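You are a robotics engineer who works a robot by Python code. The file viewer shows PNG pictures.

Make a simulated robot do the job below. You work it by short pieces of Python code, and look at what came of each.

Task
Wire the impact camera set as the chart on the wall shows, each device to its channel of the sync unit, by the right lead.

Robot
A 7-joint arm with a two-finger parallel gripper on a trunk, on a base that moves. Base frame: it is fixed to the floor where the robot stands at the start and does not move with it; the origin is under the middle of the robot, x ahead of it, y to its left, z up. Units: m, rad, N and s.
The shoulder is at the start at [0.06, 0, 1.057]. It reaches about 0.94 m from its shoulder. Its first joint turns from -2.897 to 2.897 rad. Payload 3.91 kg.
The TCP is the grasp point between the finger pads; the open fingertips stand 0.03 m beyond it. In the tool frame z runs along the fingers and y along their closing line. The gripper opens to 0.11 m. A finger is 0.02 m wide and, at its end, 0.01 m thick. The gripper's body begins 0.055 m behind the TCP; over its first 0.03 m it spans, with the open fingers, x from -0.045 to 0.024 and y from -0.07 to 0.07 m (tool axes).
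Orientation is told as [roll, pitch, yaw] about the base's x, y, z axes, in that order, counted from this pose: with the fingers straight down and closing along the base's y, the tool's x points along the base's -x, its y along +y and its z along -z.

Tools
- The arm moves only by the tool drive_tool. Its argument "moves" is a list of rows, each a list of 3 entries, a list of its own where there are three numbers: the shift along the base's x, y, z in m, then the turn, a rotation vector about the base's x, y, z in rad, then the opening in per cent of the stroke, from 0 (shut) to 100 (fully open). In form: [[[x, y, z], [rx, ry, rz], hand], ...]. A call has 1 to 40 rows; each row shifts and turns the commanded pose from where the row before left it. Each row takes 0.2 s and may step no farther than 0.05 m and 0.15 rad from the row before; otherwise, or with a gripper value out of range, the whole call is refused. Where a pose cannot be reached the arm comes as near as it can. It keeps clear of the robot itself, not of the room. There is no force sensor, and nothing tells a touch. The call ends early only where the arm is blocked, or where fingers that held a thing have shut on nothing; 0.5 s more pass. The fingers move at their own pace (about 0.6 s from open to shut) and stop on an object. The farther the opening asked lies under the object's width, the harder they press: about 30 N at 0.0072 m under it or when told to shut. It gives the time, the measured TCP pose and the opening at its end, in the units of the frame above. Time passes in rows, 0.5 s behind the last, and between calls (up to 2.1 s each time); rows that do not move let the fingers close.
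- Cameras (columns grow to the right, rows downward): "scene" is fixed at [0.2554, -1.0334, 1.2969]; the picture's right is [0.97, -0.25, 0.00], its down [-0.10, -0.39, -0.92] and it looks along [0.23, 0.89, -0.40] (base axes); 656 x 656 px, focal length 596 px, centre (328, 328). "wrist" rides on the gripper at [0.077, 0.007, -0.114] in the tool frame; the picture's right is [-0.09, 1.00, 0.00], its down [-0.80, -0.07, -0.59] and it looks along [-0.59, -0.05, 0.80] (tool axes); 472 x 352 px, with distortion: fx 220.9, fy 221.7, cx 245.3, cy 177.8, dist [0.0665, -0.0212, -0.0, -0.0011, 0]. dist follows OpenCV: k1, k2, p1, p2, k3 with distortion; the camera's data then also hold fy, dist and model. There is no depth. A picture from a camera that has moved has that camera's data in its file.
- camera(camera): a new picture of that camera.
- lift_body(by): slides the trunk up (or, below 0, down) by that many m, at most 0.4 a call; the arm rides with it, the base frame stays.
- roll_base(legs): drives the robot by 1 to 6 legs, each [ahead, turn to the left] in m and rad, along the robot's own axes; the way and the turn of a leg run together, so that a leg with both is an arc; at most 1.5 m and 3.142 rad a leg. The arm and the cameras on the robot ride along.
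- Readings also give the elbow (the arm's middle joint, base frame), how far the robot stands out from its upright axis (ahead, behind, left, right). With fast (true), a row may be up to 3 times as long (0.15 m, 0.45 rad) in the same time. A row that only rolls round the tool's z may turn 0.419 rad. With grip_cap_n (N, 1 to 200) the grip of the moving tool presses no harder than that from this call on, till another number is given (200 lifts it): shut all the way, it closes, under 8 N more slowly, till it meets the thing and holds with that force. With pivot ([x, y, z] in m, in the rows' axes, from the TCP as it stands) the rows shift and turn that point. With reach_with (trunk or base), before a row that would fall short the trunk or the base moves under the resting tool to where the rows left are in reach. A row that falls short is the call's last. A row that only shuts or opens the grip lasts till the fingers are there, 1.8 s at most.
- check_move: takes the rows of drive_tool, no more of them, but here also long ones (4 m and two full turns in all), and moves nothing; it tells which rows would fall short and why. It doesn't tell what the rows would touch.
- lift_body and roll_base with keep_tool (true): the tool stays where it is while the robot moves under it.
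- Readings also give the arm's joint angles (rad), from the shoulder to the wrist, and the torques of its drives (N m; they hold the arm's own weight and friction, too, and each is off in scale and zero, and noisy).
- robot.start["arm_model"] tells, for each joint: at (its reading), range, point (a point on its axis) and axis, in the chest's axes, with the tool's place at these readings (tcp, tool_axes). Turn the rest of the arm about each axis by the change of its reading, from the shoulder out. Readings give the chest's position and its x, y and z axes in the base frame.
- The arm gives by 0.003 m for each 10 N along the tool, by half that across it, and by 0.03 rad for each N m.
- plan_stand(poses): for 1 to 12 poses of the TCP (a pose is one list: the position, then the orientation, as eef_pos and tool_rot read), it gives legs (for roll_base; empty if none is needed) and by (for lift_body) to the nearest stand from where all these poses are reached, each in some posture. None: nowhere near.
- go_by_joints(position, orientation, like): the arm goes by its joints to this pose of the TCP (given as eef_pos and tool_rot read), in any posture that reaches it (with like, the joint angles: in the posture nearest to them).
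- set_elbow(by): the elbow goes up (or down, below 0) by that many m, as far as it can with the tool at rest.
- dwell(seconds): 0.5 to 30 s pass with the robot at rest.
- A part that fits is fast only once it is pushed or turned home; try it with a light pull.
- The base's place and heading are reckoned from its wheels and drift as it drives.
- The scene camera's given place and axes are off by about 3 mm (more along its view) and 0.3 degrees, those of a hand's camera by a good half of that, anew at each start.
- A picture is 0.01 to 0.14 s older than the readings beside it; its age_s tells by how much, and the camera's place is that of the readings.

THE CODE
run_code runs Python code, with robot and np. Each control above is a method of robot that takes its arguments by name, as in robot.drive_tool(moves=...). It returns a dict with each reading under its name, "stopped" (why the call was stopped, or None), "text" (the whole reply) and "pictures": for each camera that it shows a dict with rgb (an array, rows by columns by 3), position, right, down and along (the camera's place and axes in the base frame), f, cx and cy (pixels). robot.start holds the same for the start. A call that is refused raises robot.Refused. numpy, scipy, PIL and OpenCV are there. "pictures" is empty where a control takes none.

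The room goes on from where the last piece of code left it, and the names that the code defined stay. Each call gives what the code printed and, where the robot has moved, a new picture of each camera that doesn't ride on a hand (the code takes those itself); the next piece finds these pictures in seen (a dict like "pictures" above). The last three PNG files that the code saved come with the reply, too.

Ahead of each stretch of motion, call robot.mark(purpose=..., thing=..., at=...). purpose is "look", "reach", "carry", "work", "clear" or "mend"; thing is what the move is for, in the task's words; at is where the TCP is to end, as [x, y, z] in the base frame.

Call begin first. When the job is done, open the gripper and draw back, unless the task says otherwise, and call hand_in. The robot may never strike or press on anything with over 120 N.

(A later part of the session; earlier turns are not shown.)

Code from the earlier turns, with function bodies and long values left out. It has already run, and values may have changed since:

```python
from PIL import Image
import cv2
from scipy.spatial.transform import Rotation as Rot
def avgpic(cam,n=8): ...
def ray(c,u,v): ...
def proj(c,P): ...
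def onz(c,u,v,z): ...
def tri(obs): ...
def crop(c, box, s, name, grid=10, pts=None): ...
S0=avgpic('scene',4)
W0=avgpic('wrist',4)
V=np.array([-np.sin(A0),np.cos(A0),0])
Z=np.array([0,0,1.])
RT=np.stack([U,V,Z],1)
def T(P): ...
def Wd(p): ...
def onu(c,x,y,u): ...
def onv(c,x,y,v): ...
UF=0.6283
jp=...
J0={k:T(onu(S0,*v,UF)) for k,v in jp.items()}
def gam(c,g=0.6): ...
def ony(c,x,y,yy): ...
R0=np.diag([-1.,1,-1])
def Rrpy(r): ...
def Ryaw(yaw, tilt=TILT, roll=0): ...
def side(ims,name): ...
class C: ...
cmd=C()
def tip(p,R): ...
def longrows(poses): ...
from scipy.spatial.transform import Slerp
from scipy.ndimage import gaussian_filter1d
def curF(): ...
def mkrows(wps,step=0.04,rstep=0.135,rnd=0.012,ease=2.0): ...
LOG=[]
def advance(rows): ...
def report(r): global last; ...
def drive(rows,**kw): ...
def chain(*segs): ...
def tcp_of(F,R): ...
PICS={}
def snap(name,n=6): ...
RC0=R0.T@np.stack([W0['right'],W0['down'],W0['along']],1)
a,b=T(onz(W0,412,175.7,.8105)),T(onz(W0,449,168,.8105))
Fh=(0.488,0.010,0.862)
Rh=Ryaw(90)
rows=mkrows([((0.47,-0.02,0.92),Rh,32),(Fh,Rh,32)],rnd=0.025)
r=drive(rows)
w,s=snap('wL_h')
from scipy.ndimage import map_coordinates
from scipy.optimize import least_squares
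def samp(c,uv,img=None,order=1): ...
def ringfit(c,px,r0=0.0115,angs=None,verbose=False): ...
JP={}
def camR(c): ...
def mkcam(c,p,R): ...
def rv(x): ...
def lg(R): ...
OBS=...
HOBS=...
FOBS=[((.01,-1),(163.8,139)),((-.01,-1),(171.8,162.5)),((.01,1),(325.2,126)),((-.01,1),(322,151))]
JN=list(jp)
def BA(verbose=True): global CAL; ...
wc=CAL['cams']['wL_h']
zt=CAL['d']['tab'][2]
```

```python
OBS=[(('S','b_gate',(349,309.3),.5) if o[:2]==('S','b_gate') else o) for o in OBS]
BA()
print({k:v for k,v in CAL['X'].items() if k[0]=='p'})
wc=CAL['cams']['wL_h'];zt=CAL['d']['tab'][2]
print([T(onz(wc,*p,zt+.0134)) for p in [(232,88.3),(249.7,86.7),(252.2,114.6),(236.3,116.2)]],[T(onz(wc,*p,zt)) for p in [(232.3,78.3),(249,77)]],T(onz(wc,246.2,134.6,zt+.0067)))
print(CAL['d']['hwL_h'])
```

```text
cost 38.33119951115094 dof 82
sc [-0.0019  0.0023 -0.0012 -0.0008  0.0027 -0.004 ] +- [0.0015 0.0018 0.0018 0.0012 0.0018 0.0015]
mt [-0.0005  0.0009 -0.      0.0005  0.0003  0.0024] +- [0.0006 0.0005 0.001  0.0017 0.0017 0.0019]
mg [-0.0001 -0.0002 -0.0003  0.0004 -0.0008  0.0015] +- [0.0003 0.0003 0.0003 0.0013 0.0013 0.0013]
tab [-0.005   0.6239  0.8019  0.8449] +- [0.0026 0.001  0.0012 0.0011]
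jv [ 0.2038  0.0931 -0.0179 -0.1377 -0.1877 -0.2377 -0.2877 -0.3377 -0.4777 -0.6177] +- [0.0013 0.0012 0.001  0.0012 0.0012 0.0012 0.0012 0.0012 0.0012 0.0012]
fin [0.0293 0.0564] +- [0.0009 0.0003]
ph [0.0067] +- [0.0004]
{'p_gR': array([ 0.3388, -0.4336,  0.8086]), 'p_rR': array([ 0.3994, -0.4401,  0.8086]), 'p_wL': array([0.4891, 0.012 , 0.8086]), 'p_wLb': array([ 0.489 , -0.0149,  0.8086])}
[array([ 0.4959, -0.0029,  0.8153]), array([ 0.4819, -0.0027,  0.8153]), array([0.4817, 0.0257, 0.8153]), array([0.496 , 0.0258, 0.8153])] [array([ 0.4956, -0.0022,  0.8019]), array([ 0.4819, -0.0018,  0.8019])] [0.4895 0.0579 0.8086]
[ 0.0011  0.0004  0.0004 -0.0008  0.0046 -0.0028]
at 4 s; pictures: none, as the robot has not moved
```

```python
Rg=Ryaw(89.9);Fg=(0.4879,0.0117,0.8075)
r=drive(mkrows([(Fg,Rg,32)],step=0.02))
w,s=snap('wL_d')
def wcam(name):
    """calibrated wrist camera of a shot, from the fused hand pose"""
    P=PICS[name];pg,Rg_,pm,Rm=CAL['M'];p,R=hand(name)
    return mkcam(P['w'],p+R@pm,R@Rm)
def hand(name):
    if name in CAL['H']:return CAL['H'][name]
    P=PICS[name];pg,Rg_,pm,Rm=CAL['M']
    R1=Rrpy(P['read']['tool_rot']);R2=camR(P['w'])@Rg_.T;R=rv(.5*lg(R2@R1.T))@R1
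    return (np.array(P['read']['eef_pos'])+P['w']['position']-R@pg)/2,R
def scam(name):
    c=dict(CAL['cams']['S']);c['rgb']=PICS[name]['s']['rgb'];return c
wc=wcam('wL_d');print(T(tip(*hand('wL_d'))))
def plugpts(c,yaw,pin=0.03,pitch=0):
    Rp=Rot.from_euler('yz',[-pitch,yaw],degrees=True).as_matrix()
    L=np.array([[x,y,z] for x in(-.014,.014) for y in(-.007,.007) for z in(-.007,.007)]+[[.014+pin,0,0],[-.027,0,0]])
    return Wd(L@Rp.T+c)
pp=plugpts([.4889,.0117,.8089],89.7)
side([crop(w,(205,110,285,200),10,None,grid=5,pts=proj(wc,pp)),crop(gam(s),(270,285,325,340),14,None,grid=5,pts=proj(scam('wL_d'),pp))],'a.png')
crop(w,(0,0,472,230),3,'b.png',grid=20,pts=proj(wc,Wd(np.array([CAL['X'][k] for k in('gate','mic')]))))
```

```text
t 5.4 stopped None Fcmd [0.4879 0.0117 0.8075] err mm [ 0.983   0.6408 -0.4038] rot err [ 0.001   0.0028 -0.0028] gap 0.0358
  q [-0.201, 0.67, -0.152, 2.079, 0.857, 0.648, -2.468] tau [0.71, -23.23, -0.33, -5.13, 0.13, 0.19, -0.09] chest [0.0002, 0.0004, 1.0579]
cam in cmd tool [ 0.0771  0.0042 -0.1147] rot vs start [ 0.0008  0.0042 -0.0031]
[0.4897 0.0119 0.8075]
at 5 s; pictures: scene, a.png, b.png
```

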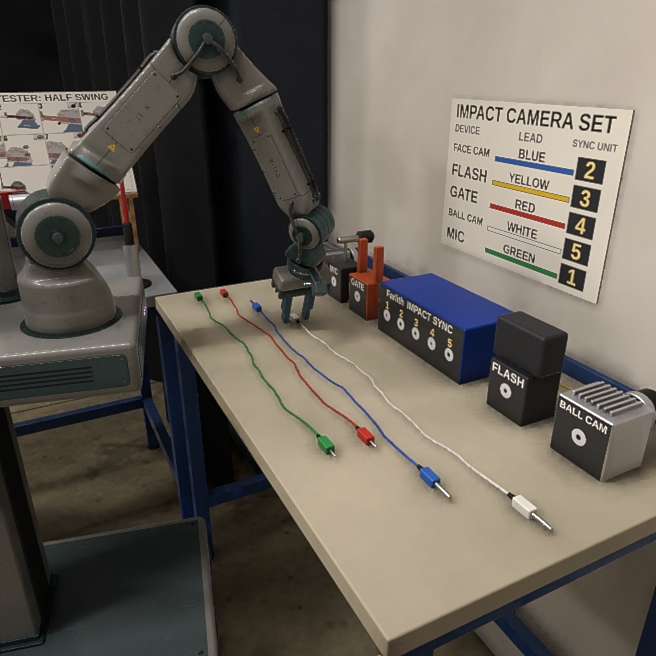

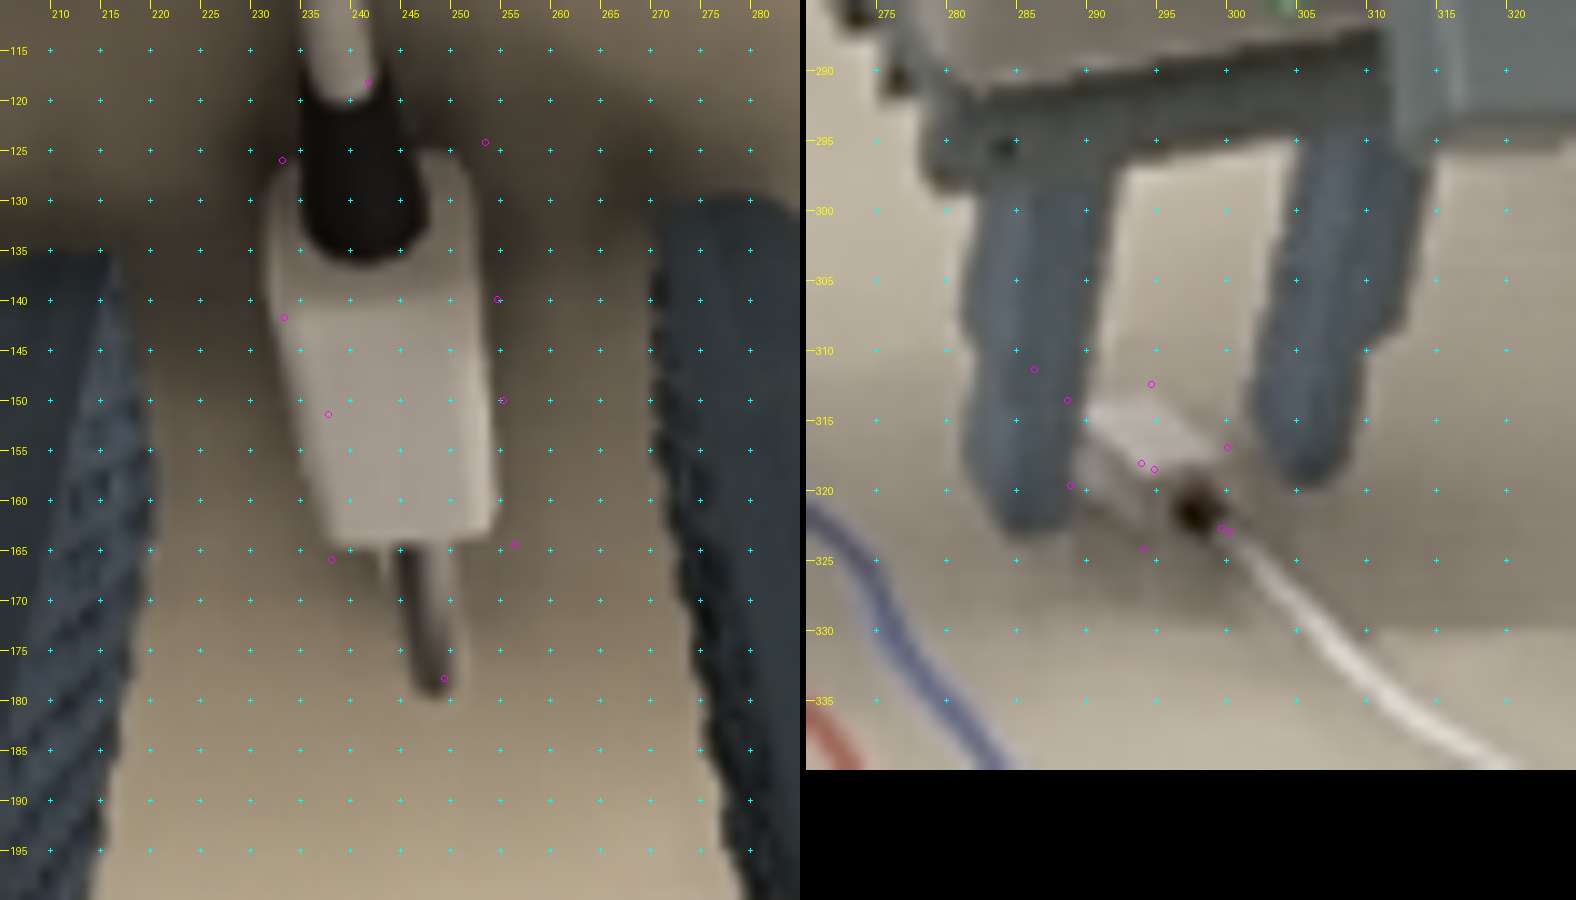

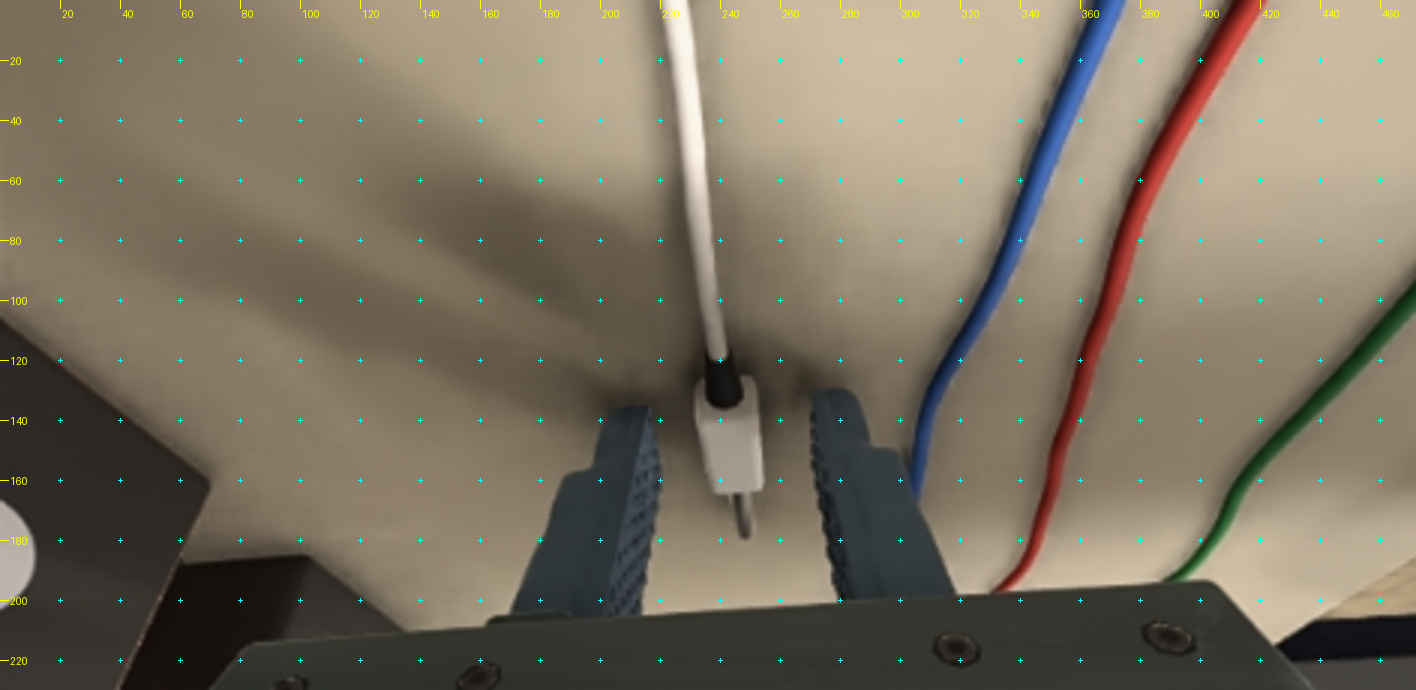

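```python
r=drive([[[0,0,0],[0,0,0],0]])
w,s=snap('wL_g')
side([crop(PICS['wL_d']['w'],(215,110,275,200),10,None,grid=5),crop(w,(215,110,275,200),10,None,grid=5)],'a.png')
crop(gam(PICS['wL_d']['w']),(0,140,120,210),10,'b.png',grid=5)
```

```text
t 6.0 stopped None Fcmd [0.4879 0.0117 0.8075] err mm [ 1.0349  0.7382 -0.2039] rot err [ 0.001   0.0019 -0.0032] gap 0.0131
  q [-0.201, 0.668, -0.152, 2.079, 0.859, 0.648, -2.47] tau [-0.06, -22.28, -0.4, -5.39, 0.1, 0.26, -0.03] chest [0.0001, 0.0004, 1.0579]
cam in cmd tool [ 0.077   0.0043 -0.1148] rot vs start [ 0.0007  0.0034 -0.0034]
at 6 s; pictures: scene, a.png, b.png
```

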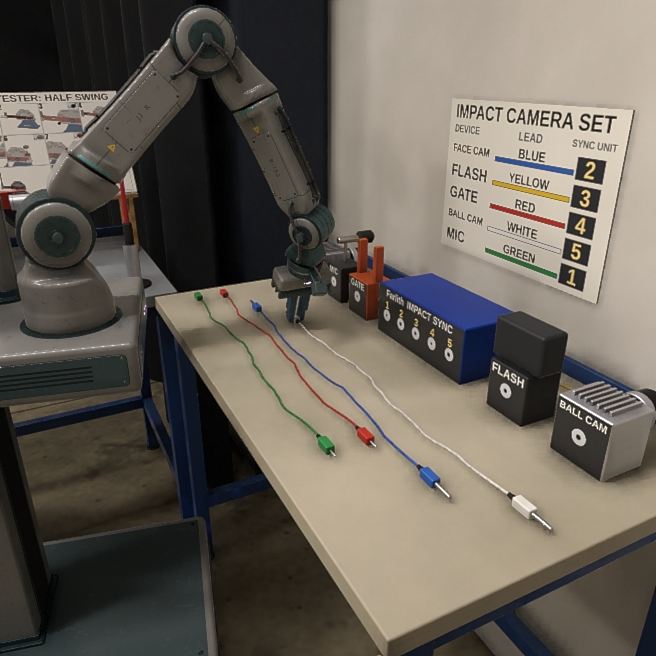

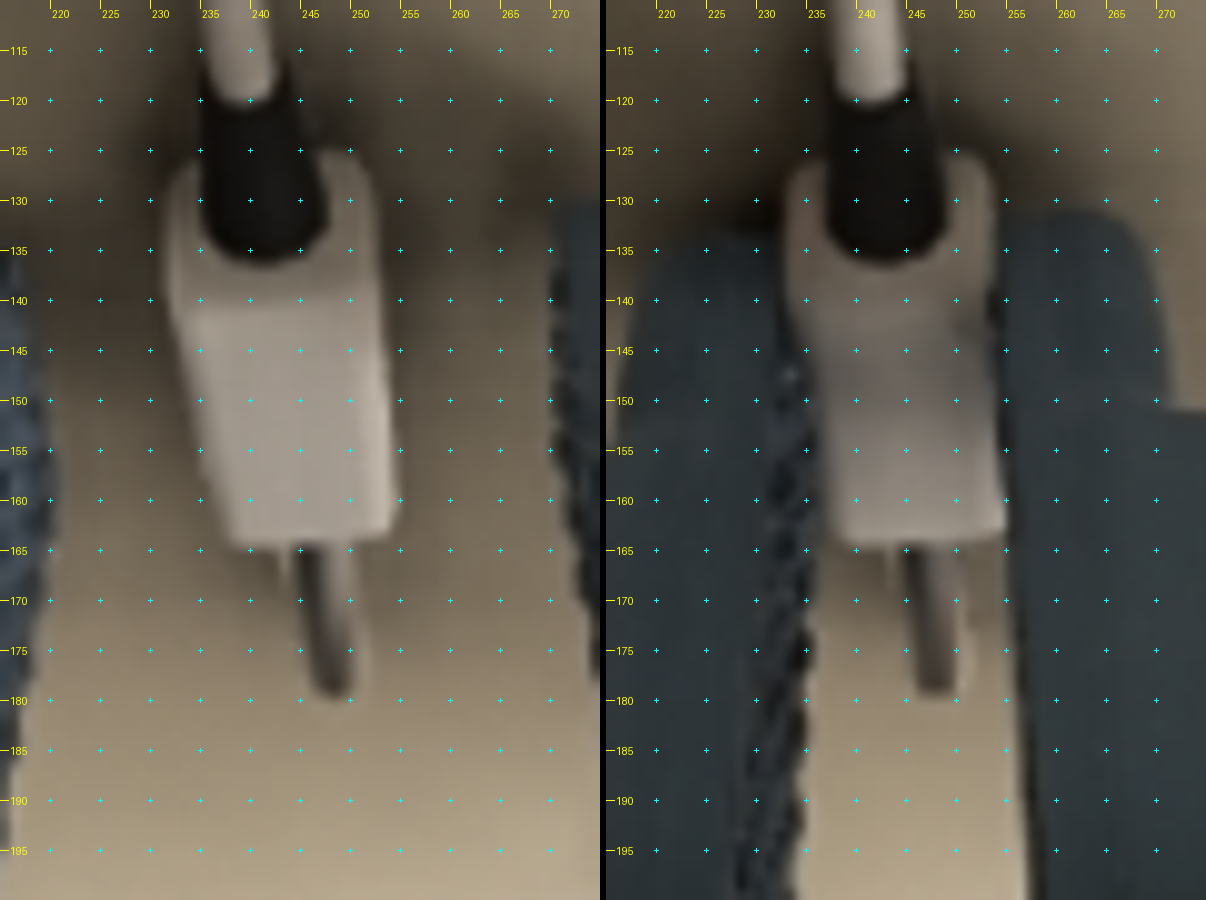

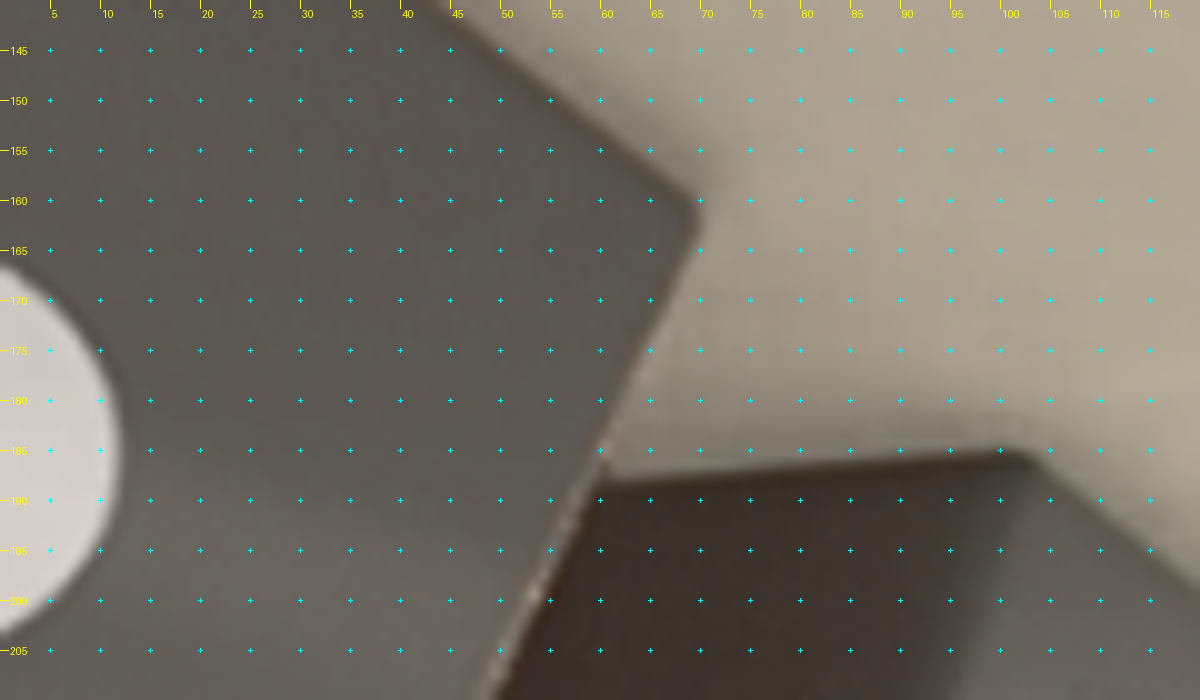

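```python
OBS+=[('wL_d','b_gate',(70.8,161),.6),('wL_d','b_mic',(102.8,184.8),.6),('wL_d','p_wLb',(239,118.3),.6)]
Ri=Ryaw(-0.15)
rows=mkrows([((0.492,0.0,0.865),Ryaw(86),0),((0.545,-0.30,0.865),Ryaw(5),0),((0.552,-0.3377,0.8438),Ri,0),((0.567,-0.3377,0.8438),Ri,0)],step=0.032,rnd=0.012)
print(len(rows),robot.check_move(moves=rows)['text'])
robot.mark(purpose='carry',thing='white lead, plug to channel 5',at=tcp_of((0.567,-0.3377,0.8438),Ri))
r=drive(rows)
w,s=snap('w5_a');wc=wcam('w5_a');print(T(tip(*hand('w5_a'))))
JX=Wd(np.array([CAL['X'][k] for k in JN]))
crop(w,(0,0,472,230),3,'a.png',grid=20,pts=proj(wc,JX))
side([crop(w,(215,110,275,205),10,None,grid=5,pts=proj(wc,JX)),crop(gam(s),(395,325,465,385),14,None,grid=5)],'b.png')
```

```text
17 every row is in reach
t 9.8 stopped None Fcmd [ 0.567  -0.3377  0.8438] err mm [ 0.7525 -0.1953 -1.3599] rot err [-0.0018  0.004  -0.005 ] gap 0.013
  q [0.056, 0.817, -0.532, 1.728, 1.141, 0.651, -1.531] tau [0.21, -26.92, -3.91, -7.07, 0.21, -0.16, -0.05] chest [0.0002, 0.0004, 1.0585]
cam in cmd tool [ 0.0764  0.0072 -0.1149] rot vs start [-0.0022 -0.     -0.0063]
[ 0.5674 -0.338   0.8433]
at 10 s; pictures: scene, a.png, b.png
```

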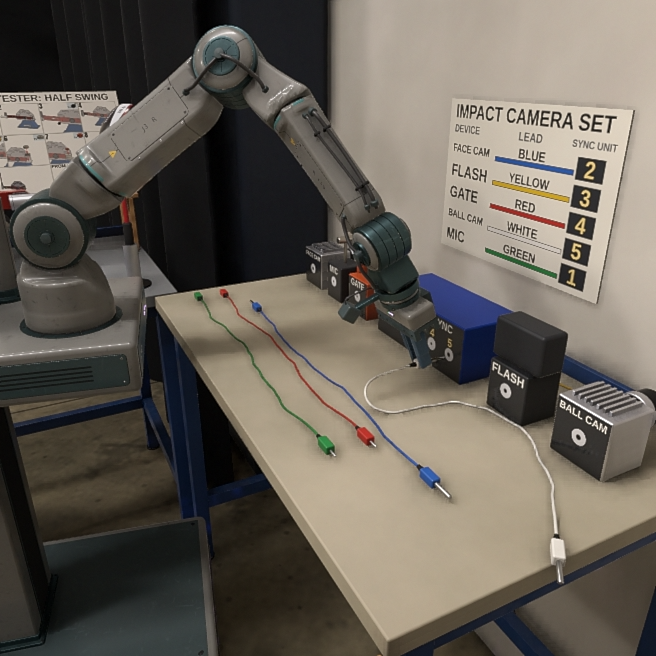

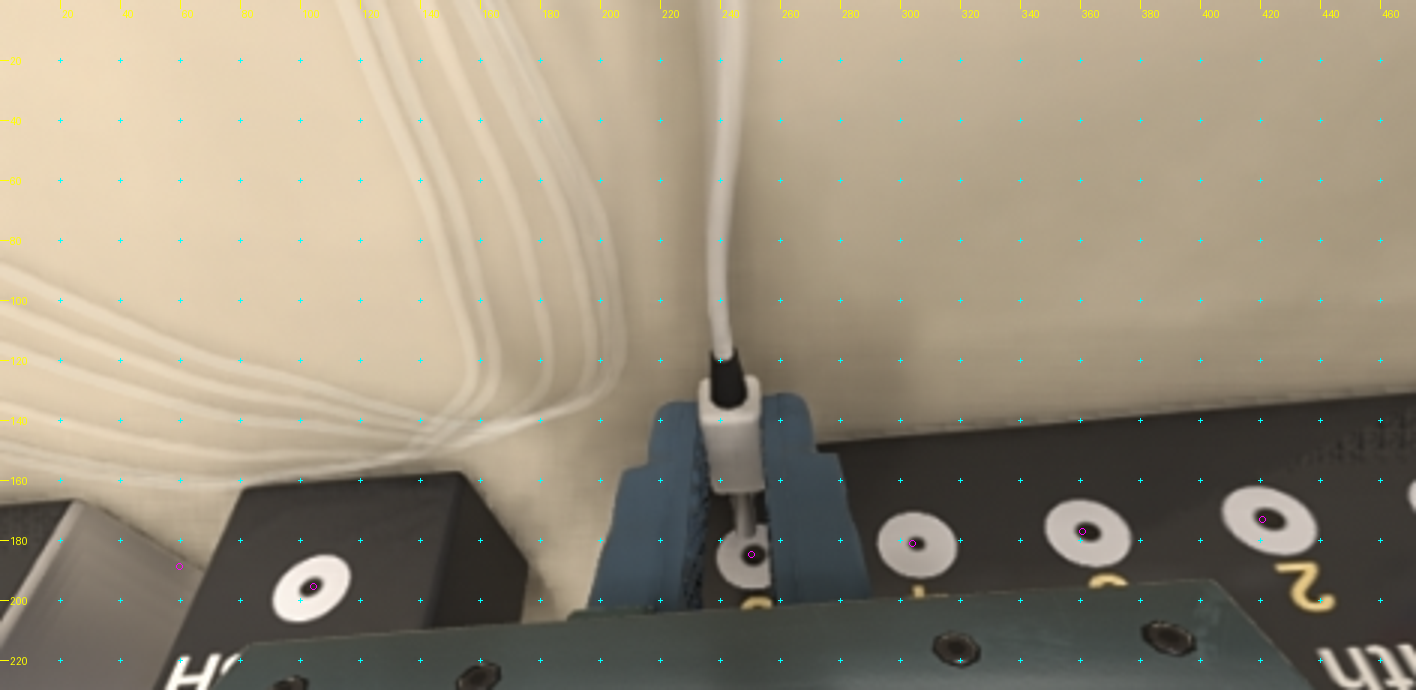

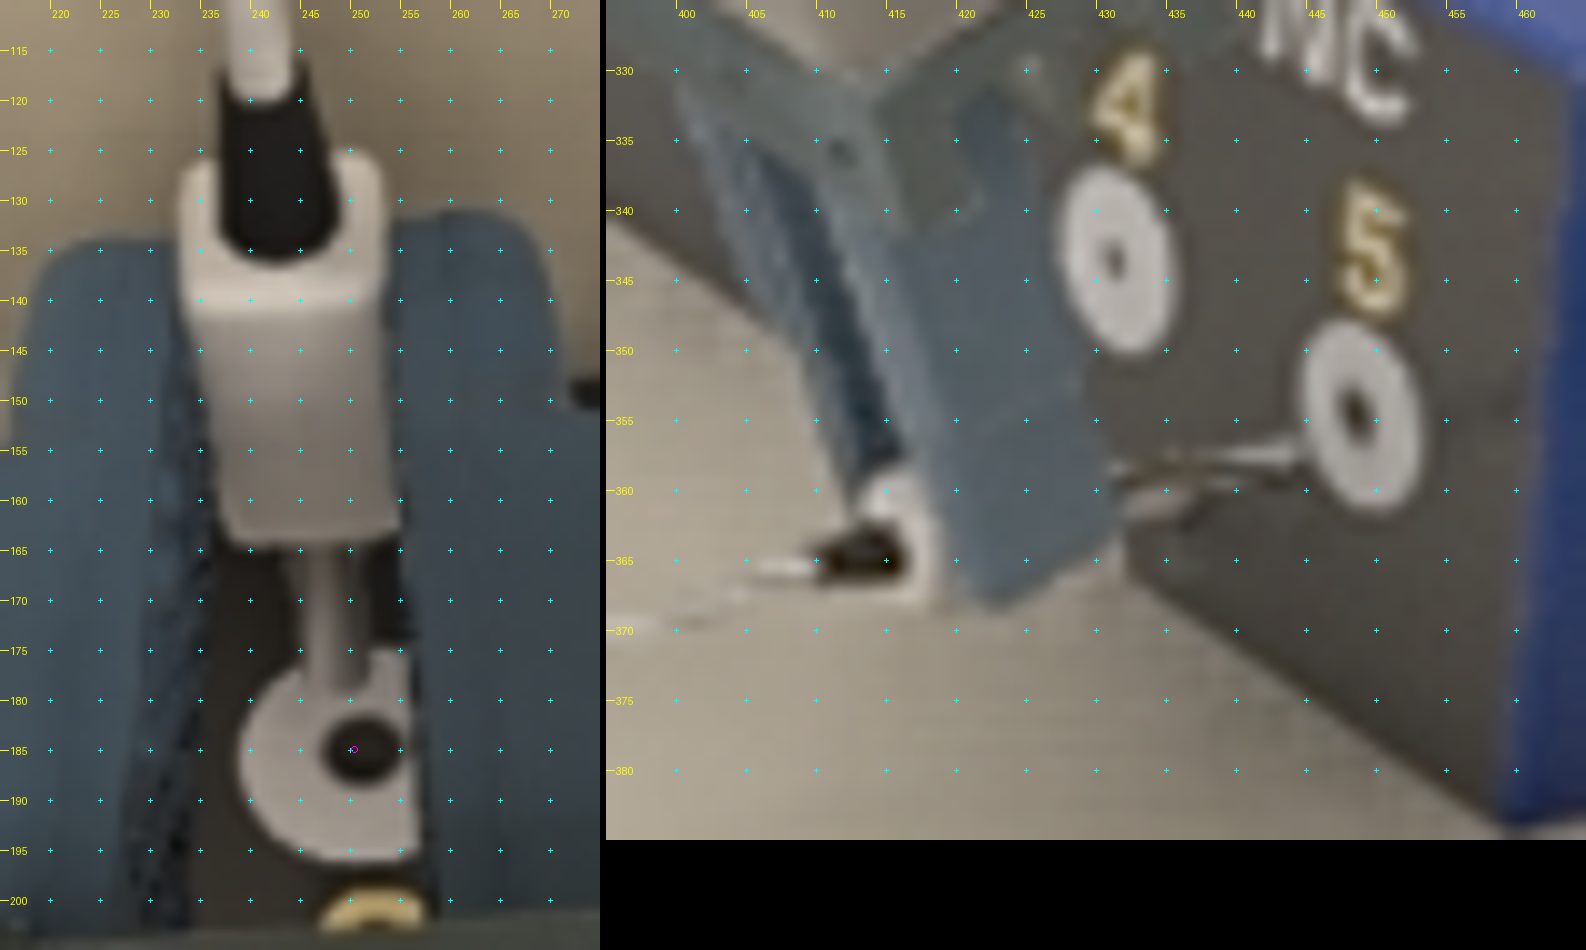

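```python
s2=robot.camera(camera='scene')['pictures']['scene']
side([crop(PICS['w5_a']['s'],(520,510,600,600),6,None),crop(seen['scene'],(520,510,600,600),6,None),crop(s2,(520,510,600,600),6,None)],'a.png')
sc=CAL['cams']['S']
print('wR',T(onz(sc,558,552,.8086)),T(onz(sc,560.5,581,.8086)),'edge',T(onz(sc,388,641,.8019)),T(onz(sc,600,541.5,.8019)))
UF=0.6239
for k in ['flash','4','3','2']:
    o=ringfit(wc,proj(wc,Wd(CAL['X'][k]))[0]);print(k,o);OBS.append(('w5_a',k,tuple(o[0]),.12))
def holefit(c,px,r0,angs=None):
    P=T(onu(c,*px,UF));r=r0
    th=np.linspace(0,2*np.pi,36,endpoint=False) if angs is None else np.radians(angs)
    for it in range(3):
        E=[]
        for t in th:
            rr=np.linspace(0.2*r,r+0.0018,50);pts=P+np.outer(rr,[0,np.cos(t),np.sin(t)])
            I=samp(c,proj(c,Wd(pts)));lo=I[:15].min();hi=I[-1]
            if hi-lo<45:continue
            m=(hi+lo)/2;k=np.argmax(I>m);f=(I[k-1]-m)/(I[k-1]-I[k]);E.append((pts[k-1]*(1-f)+pts[k]*f)[1:])
        E=np.array(E)
        so=least_squares(lambda x:np.linalg.norm(E-x[:2],axis=1)-x[2],[P[1],P[2],r],loss='soft_l1',f_scale=1e-4)
        P=np.array([UF,*so.x[:2]]);r=so.x[2]
    return proj(c,Wd(P))[0],r,float(np.std(so.fun)),P
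for k,r_ in [('5',.0035),('4',.002),('3',.003),('2',.0035),('flash',.003)]:
    px=(251.2,185) if k=='5' else [o for o in OBS if o[:2]==('w5_a',k)][0][2]
    print('hole',k,holefit(wc,px,r_))
OBS.append(('w5_a','5',tuple(holefit(wc,(251.2,185),.0035)[0]),.2))
BA()
```

```text
wR [ 0.4738 -0.7298  0.8086] [ 0.4451 -0.7603  0.8086] edge [ 0.2516 -0.7342  0.8019] [ 0.5348 -0.7353  0.8019]
flash (array([103.9708, 195.8809]), np.float64(0.011851517542012177), 6.818863248531027e-05, array([ 0.6239, -0.479 ,  0.8447]))
4 (array([305.6127, 181.4009]), np.float64(0.01174367172999311), 7.136984702855202e-05, array([ 0.6239, -0.2864,  0.8452]))
3 (array([362.4569, 177.4751]), np.float64(0.011679724152879663), 4.884765598622708e-05, array([ 0.6239, -0.2364,  0.8454]))
2 (array([422.9191, 173.2798]), np.float64(0.011633612906245427), 7.507159855423947e-05, array([ 0.6239, -0.1864,  0.8455]))
hole 5 (array([251.244 , 185.1032]), np.float64(0.0037752352084344026), 8.586030177914519e-05, array([ 0.6239, -0.3369,  0.845 ]))
hole 4 (array([305.6359, 181.2436]), np.float64(0.0023462450380117655), 4.181677472837101e-05, array([ 0.6239, -0.2864,  0.8451]))
hole 3 (array([362.762 , 177.3063]), np.float64(0.003358915066920124), 5.038757302140592e-05, array([ 0.6239, -0.2361,  0.8452]))
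hole 2 (array([423.3748, 173.1105]), np.float64(0.0038327621961424057), 4.003067611955279e-05, array([ 0.6239, -0.186 ,  0.8454]))
hole flash (array([103.7474, 195.7751]), np.float64(0.0033727960813520115), 5.337151016448003e-05, array([ 0.6239, -0.4793,  0.8446]))
cost 69.31936135900897 dof 122
sc [-0.0018  0.0037 -0.0021 -0.0006  0.0027 -0.0039] +- [0.0015 0.0013 0.0015 0.0008 0.0015 0.0013]
mt [-0.001   0.0007  0.0013 -0.0006  0.0004  0.0015] +- [0.0004 0.0004 0.0008 0.0012 0.0015 0.0014]
mg [ 0.     -0.0004 -0.0006  0.0002 -0.0013  0.0014] +- [0.0002 0.0002 0.0002 0.001  0.001  0.001 ]
tab [-0.0053  0.6237  0.8016  0.8448] +- [0.0015 0.0004 0.0009 0.0008]
jv [ 0.2045  0.0936 -0.0173 -0.1369 -0.1869 -0.2369 -0.2869 -0.3369 -0.477  -0.6167] +- [0.001  0.0007 0.0005 0.0004 0.0004 0.0004 0.0004 0.0004 0.0005 0.0006]
fin [0.0294 0.0561] +- [0.0009 0.0003]
ph [0.0067] +- [0.0003]
at 10 s; pictures: a.png
```

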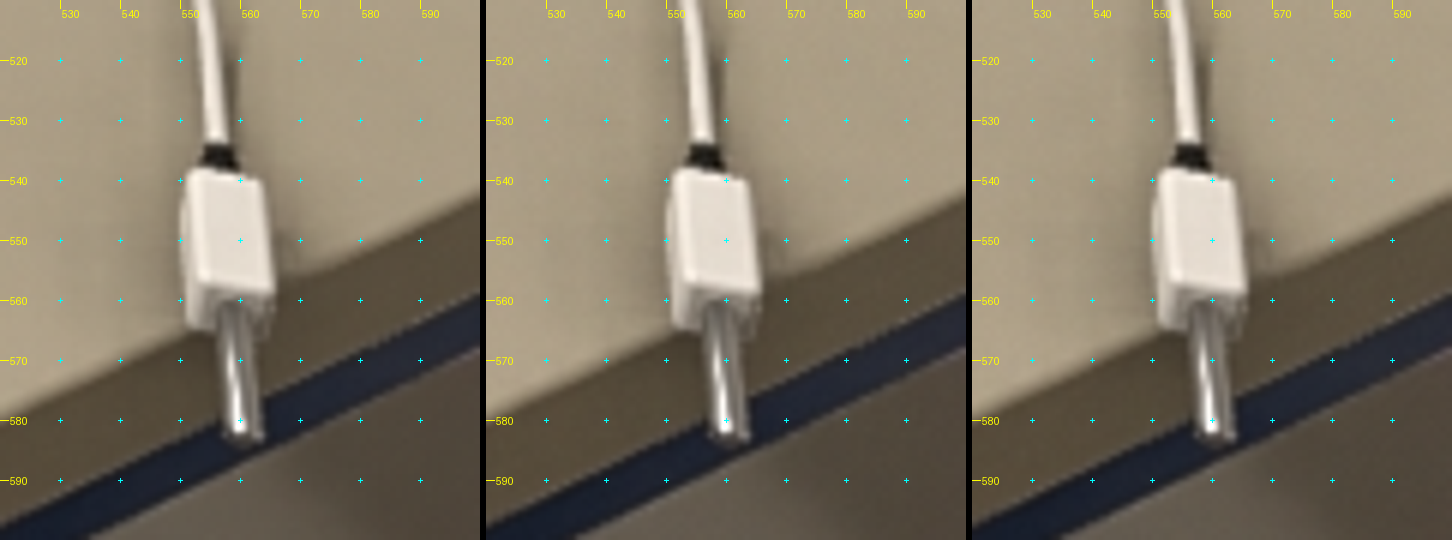

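```python
import time
from scipy.spatial import ConvexHull
DIM=dict(L=.028,W=.014,r=.0016,Lb=.012,r1=.0042,r2=.0028,rc=.002)
PIN={'w':(.03,.003175),'b':(.03,.003175),'r':(.014,.00175),'g':(.014,.00175),'y':(.012,.00275)}
_k=np.arange(80)+.5;_ph=np.arccos(1-2*_k/80);_th=np.pi*(1+5**.5)*_k
SPH=np.c_[np.cos(_th)*np.sin(_ph),np.sin(_th)*np.sin(_ph),np.cos(_ph)];SPH=np.r_[SPH,np.eye(3),-np.eye(3)]
_a=np.linspace(0,2*np.pi,24,endpoint=False)
def circ(x,r): return np.c_[np.full(24,x),r*np.cos(_a),r*np.sin(_a)]
def fproj(c,P):
    P=P-c['position'];z=P@c['along'];x=P@c['right']/z;y=P@c['down']/z
    if c.get('dist') is not None:
        k1,k2,p1,p2,_=c['dist'];r2=x*x+y*y;g=1+k1*r2+k2*r2*r2
        x,y=x*g+2*p1*x*y+p2*(r2+2*x*x),y*g+p1*(r2+2*y*y)+2*p2*x*y
    return np.c_[x*c['f']+c['cx'],y*c.get('fy',c['f'])+c['cy']]
def sdf(uv,G):
    e=ConvexHull(uv).equations;return (G@e[:,:2].T+e[:,2]).max(-1)
def parts(D,col):
    h=np.array([D['L'],D['W'],D['W']])/2
    cs=np.array([[x,y,z] for x in(-1,1) for y in(-1,1) for z in(-1,1)])
    body=((cs*(h-D['r']))[:,None]+SPH*D['r']).reshape(-1,3);x0=-h[0];x1=x0-D['Lb'];hh=cs*(h-.3*D['r'])
    return dict(pin=np.r_[circ(h[0],PIN[col][1]),circ(h[0]+PIN[col][0],PIN[col][1])],body=body,top=hh[cs[:,2]>0],rear=hh[cs[:,0]<0],
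        boot=np.r_[circ(x0,D['r1']),circ(x1,D['r2'])],cable=np.r_[circ(x1,D['rc']),circ(x1-.012,D['rc'])])
class View:
    SS=3
    def __init__(s,c,p,R,col,use=('boot','rear'),margin=2.0,fing=None,blur=0.45,scene=False):
        s.c=c;s.col=col;s.fing=fing;s.blur=blur;s.scene=scene
        pr={k:fproj(c,v@R.T+p) for k,v in parts(DIM,col).items()};a=np.concatenate([pr[k] for k in use])
        s.x0,s.y0=np.floor(a.min(0)-margin-2).astype(int);s.x1,s.y1=np.ceil(a.max(0)+margin+2).astype(int)
        n=s.SS;s.G=np.stack(np.meshgrid((np.arange(s.x0*n,s.x1*n)+.5)/n,(np.arange(s.y0*n,s.y1*n)+.5)/n),-1)
        Gp=s.G[1::3,1::3];s.m=np.min([sdf(pr[k],Gp) for k in use],0)<margin
        s.I=c['rgb'][s.y0:s.y1,s.x0:s.x1];s.xy=((Gp-Gp.mean((0,1)))/10)[s.m]
    def res(s,p,R,D,full=False):
        pr=[(k,fproj(s.c,v@R.T+p)) for k,v in parts(D,s.col).items()]
        if s.fing is not None:
            f=[('f',fproj(s.c,v)) for v in s.fing];pr=[f[1]]+pr+[f[0]] if s.scene else f+pr
        rem=np.ones(s.G.shape[:2]);Ls=[]
        for k,uv in pr[::-1]:
            a=np.clip(.5-sdf(uv,s.G)*s.SS,0,1)*rem;rem=rem-a;Ls.append((k,a))
        Ls.append(('bg',rem));A=[];lam=[]
        for k,a in Ls:
            a=cv2.GaussianBlur(a,(0,0),s.blur*s.SS)[1::3,1::3][s.m];A.append(a);lam.append(.02)
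            if k in('bg','body','top','rear','f'):A+=[a*s.xy[:,0],a*s.xy[:,1]];lam+=[.3,.3]
        A=np.stack(A,1);y=s.I[s.m]-90;co=np.linalg.solve(A.T@A+np.diag(lam)**2,A.T@y)
        if full:
            o=s.I.copy();o[s.m]=A@co+90;return o
        return (A@co-y).ravel()
    def show(s,p,R,D,z=12):
        o=np.clip(np.concatenate([s.I,s.res(p,R,D,True)],0),0,255).astype(np.uint8)
        return Image.fromarray(o).resize((o.shape[1]*z,o.shape[0]*z),Image.NEAREST)
def fingers(name,half=0.0068):
    p,R=hand(name);return [np.array([[x,sg*y,z] for x in(-.01,.01) for y in(half,half+.0095) for z in(-.03,.0294)])@R.T+p for sg in(-1,1)]
def Rplug(yaw,pitch=0): return RT@Rot.from_euler('yz',[-pitch,yaw],degrees=True).as_matrix()
t0=time.time()
keys=['L','W','Lb','r1','r2','rc']
for nm in ['wL_h','wL_d','wL_g']:
    c0=np.array([.489,.0117,.8085]);v=View(wcam(nm),Wd(c0),Rplug(89.7),'w',use=('boot','body'),fing=fingers(nm) if nm=='wL_g' else None)
    def un(x):
        D=dict(DIM);D.update({k:DIM[k]+x[3+i]*1e-3 for i,k in enumerate(keys)});return Wd(c0+[x[0]*1e-3,x[1]*1e-3,0]),Rplug(89.7+x[2]),D
    so=least_squares(lambda x:v.res(*un(x-10)),np.full(9,10.),diff_step=2e-3,loss='soft_l1',f_scale=8,max_nfev=25)
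    p,R,D=un(so.x-10);print(nm,T(p),so.x[2]+79.7,{k:round(D[k]*1e3,2) for k in keys},np.std(so.fun),time.time()-t0)
    globals()['im_'+nm]=v.show(p,R,D,8)
side([im_wL_h,im_wL_d,im_wL_g],'a.png')
```

```text
wL_h [0.4892 0.0121 0.8085] 90.25027427932731 {'L': np.float64(29.33), 'W': np.float64(13.73), 'Lb': np.float64(12.25), 'r1': np.float64(4.29), 'r2': np.float64(2.84), 'rc': np.float64(1.92)} 8.95431290742933 1.0125367641448975
wL_d [0.4891 0.0115 0.8085] 91.17055767501436 {'L': np.float64(28.42), 'W': np.float64(14.07), 'Lb': np.float64(12.18), 'r1': np.float64(4.09), 'r2': np.float64(3.02), 'rc': np.float64(1.87)} 8.777844594165082 2.0946271419525146
wL_g [0.4891 0.0121 0.8085] 89.54051385439277 {'L': np.float64(29.31), 'W': np.float64(13.26), 'Lb': np.float64(12.31), 'r1': np.float64(4.14), 'r2': np.float64(2.83), 'rc': np.float64(2.02)} 9.983972464763484 5.1373889446258545
at 10 s; pictures: a.png
```

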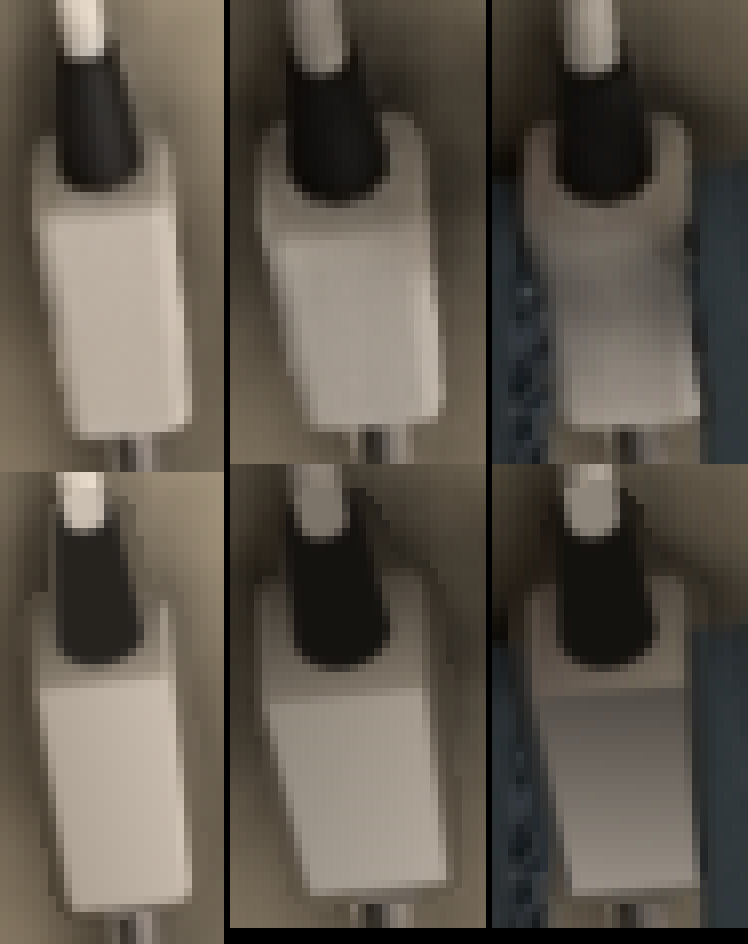

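```python
DIM.update(L=.029,W=.0138,Lb=.0122,r1=.00415,r2=.0029,rc=.002)
def jackR(): return RT@rv([0,0,CAL['d']['tab'][0]])
def plugR_in_hand(gname):
    p,R=hand(gname);y=R[:,1];x=np.cross(y,Z);x/=np.linalg.norm(x);return R.T@np.stack([x,y,np.cross(x,y)],1)
def lsq(f,n): 
    so=least_squares(lambda x:f(x-10),np.full(n,10.),diff_step=3e-3,loss='soft_l1',f_scale=8,max_nfev=25);return so.x-10
def fit_grasp(gname,col,zp):
    ph,Rh=hand(gname);Rp=Rh@plugR_in_hand(gname);c0=tip(ph,Rh);c0[2]=zp
    for it in range(2):
        v=View(wcam(gname),c0,Rp,col,use=('boot',),fing=fingers(gname))
        x=lsq(lambda x:v.res(c0+Rp[:,:2]@x*1e-3,Rp,DIM),2);c0=c0+Rp[:,:2]@x*1e-3
    print('on table: plug from fingertip (along,side,up) mm',Rp.T@(c0-tip(ph,Rh))*1e3)
    return Rh.T@(c0-ph)
def fit_held(name,gname,col,jack,ch,use=('boot',),pitch=0):
    ph,Rh=hand(name);Rp=Rh@plugR_in_hand(gname)@rv([0,-np.radians(pitch),0]);c0=ph+Rh@ch;J=Wd(CAL['X'][jack]);Rj=jackR()
    def rep(t,c):
        tp=c+Rp[:,0]*(DIM['L']/2+PIN[col][0]);print(t,'tip-jack mm',Rj.T@(tp-J)*1e3,'from fingertip',Rp.T@(c-tip(ph,Rh))*1e3);return Rj.T@(tp-J)
    print('axis',Rj.T@Rp[:,0]);a=rep('by kinematics',c0)
    for it in range(2):
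        vs=[View(wcam(name),c0,Rp,col,use=use,fing=fingers(name)),View(scam(name),c0,Rp,col,use=('boot',),fing=fingers(name),scene=True,blur=.4)]
        x=lsq(lambda x:np.concatenate([v.res(c0+Rp@x*1e-3,Rp,DIM) for v in vs]),3);c0=c0+Rp@x*1e-3
    b=rep('by two cameras',c0)
    side([vs[0].show(c0,Rp,DIM,12),vs[1].show(c0,Rp,DIM,24)],'c.png')
    return a,b,c0,Rp
print(CAL['X']['p_wL'],T(tip(*hand('wL_d'))),T(tip(*hand('wL_g'))),T(tip(*hand('w5_a'))))
CAL['H']['wL_g']=CAL['H']['wL_d']
ch=fit_grasp('wL_g','w',CAL['X']['p_wL'][2])
o=fit_held('w5_a','wL_g','w','5',ch)
```

```text
[0.4894 0.0127 0.8083] [0.489  0.012  0.8074] [0.4896 0.012  0.8075] [ 0.5675 -0.338   0.8429]
on table: plug from fingertip (along,side,up) mm [-0.0555  0.5878  0.8677]
axis [ 1.     -0.0021 -0.0035]
by kinematics tip-jack mm [-11.2495  -0.9621  -1.1724] from fingertip [-0.0555  0.5878  0.8677]
by two cameras tip-jack mm [-10.5009  -1.2782  -1.9308] from fingertip [0.6964 0.2747 0.1114]
at 10 s; pictures: c.png
```

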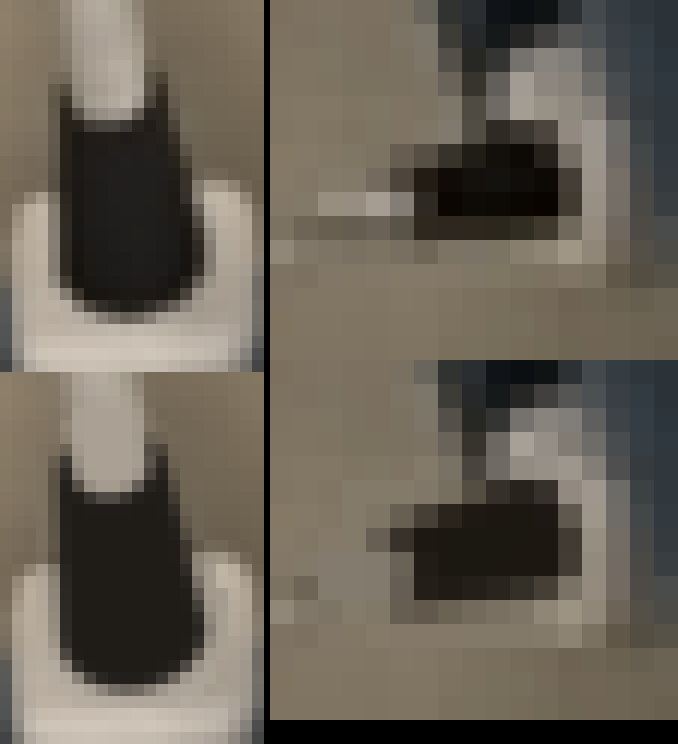

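```python
HR={'face':.0038,'2':.0038,'5':.0038,'ball':.0038,'3':.00336,'flash':.00336,'mic':.00235,'gate':.00235,'1':.00235,'4':.00235}
def locate(name,jack=None,skip=(),add=False,verbose=True):
    """hand pose of a shot from the jacks in the wrist picture plus the readings"""
    CAL['H'].pop(name,None);p0,R0_=hand(name);pg,Rg_,pm,Rm=CAL['M'];wc=wcam(name);ob=[]
    for k in JN:
        if k in skip:continue
        X=Wd(CAL['X'][k]);px=proj(wc,X)[0]
        try:
            if k==jack:
                o=holefit(wc,px,HR[k])
                if o[2]<1.3e-4 and abs(o[1]-HR[k])<2e-4:ob.append((k,o[0],.2))
                continue
            e=proj(wc,X+np.outer(np.cos(_a),V)*.0135+np.outer(np.sin(_a),Z)*.0135)
            if abs((X-wc['position'])@V)>.3 or e[:,0].min()<1 or e[:,0].max()>471 or (e[:,0].max()>200 and e[:,0].min()<287):continue
            o=ringfit(wc,px)
            if o[2]<2e-4 and abs(o[1]-.0118)<4e-4:ob.append((k,o[0],.15))
        except Exception as ex:pass
    def f(x):
        R=rv(x[3:])@R0_;c=mkcam(wc,p0+x[:3]+R@pm,R@Rm)
        return np.concatenate([x[:3]/.0005,x[3:]/.0012]+[(proj(c,Wd(CAL['X'][k]))[0]-px)/sg for k,px,sg in ob])
    so=least_squares(f,np.zeros(6),x_scale=1e-3);CAL['H'][name]=(p0+so.x[:3],rv(so.x[3:])@R0_)
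    if verbose:print('located by',[o[0] for o in ob],'F',T(tip(*CAL['H'][name])),'res',np.round(so.fun,1))
    if add:OBS.extend([(name,k,tuple(px),sg) for k,px,sg in ob])
def nudge(d,n=2,g=None,rot=(0,0,0)):
    d=jackR()@np.array(d)*1e-3
    return [[(d/n).tolist(),(RT@np.array(rot,float)/n).tolist(),cmd.g if g is None else g] for i in range(n)]
def closeup(name,jack,pts=None):
    wc=wcam(name);sc=scam(name);x,y=np.round(JP[jack]).astype(int);P=Wd(CAL['X'][jack])[None]
    if pts is not None:P=np.r_[P,pts]
    side([crop(gam(wc,.8),(222,112,272,200),11,None,grid=5,pts=proj(wc,P)),crop(gam(sc,.8),(x-42,y-20,x+12,y+22),18,None,grid=5,pts=proj(sc,P))],'b.png')
def axispts(o,col): return np.array([o[2]+o[3][:,0]*x for x in(-.0267,DIM['L']/2+PIN[col][0]-.01,DIM['L']/2+PIN[col][0])])
robot.mark(purpose='work',thing='white lead, push plug into channel 5',at=tcp_of((0.609,-0.3364,0.8455),Ri))
r=drive(nudge((7.5,1.3,1.7)))
w,s=snap('w5_b');locate('w5_b')
o=fit_held('w5_b','wL_g','w','5',ch);closeup('w5_b','5',axispts(o,'w'))
```

```text
t 11.2 stopped None Fcmd [ 0.5745 -0.3364  0.8455] err mm [-0.3143 -1.4013  0.1736] rot err [-0.0009  0.001  -0.0037] gap 0.013
  q [0.037, 0.827, -0.552, 1.709, 1.145, 0.667, -1.515] tau [0.79, -26.0, -3.85, -7.52, 0.26, -0.2, -0.14] chest [0.0013, 0.0004, 1.0585]
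cam in cmd tool [ 0.076   0.0059 -0.1159] rot vs start [-0.0037  0.0014 -0.0052]
located by ['2', '3', '4', 'flash'] F [ 0.5743 -0.3374  0.845 ] res [-0.4  0.8 -2.4  0.5  0.5  0.1 -0.1  0.1  0.3 -0.1 -0.3 -0.1  0.3 -0.5]
axis [ 1.     -0.0009 -0.0026]
by kinematics tip-jack mm [-4.4159 -0.2509  1.0366] from fingertip [-0.0555  0.5878  0.8677]
by two cameras tip-jack mm [-3.733  -0.5595  0.3416] from fingertip [0.6295 0.2811 0.174 ]
at 11 s; pictures: scene, c.png, b.png
```

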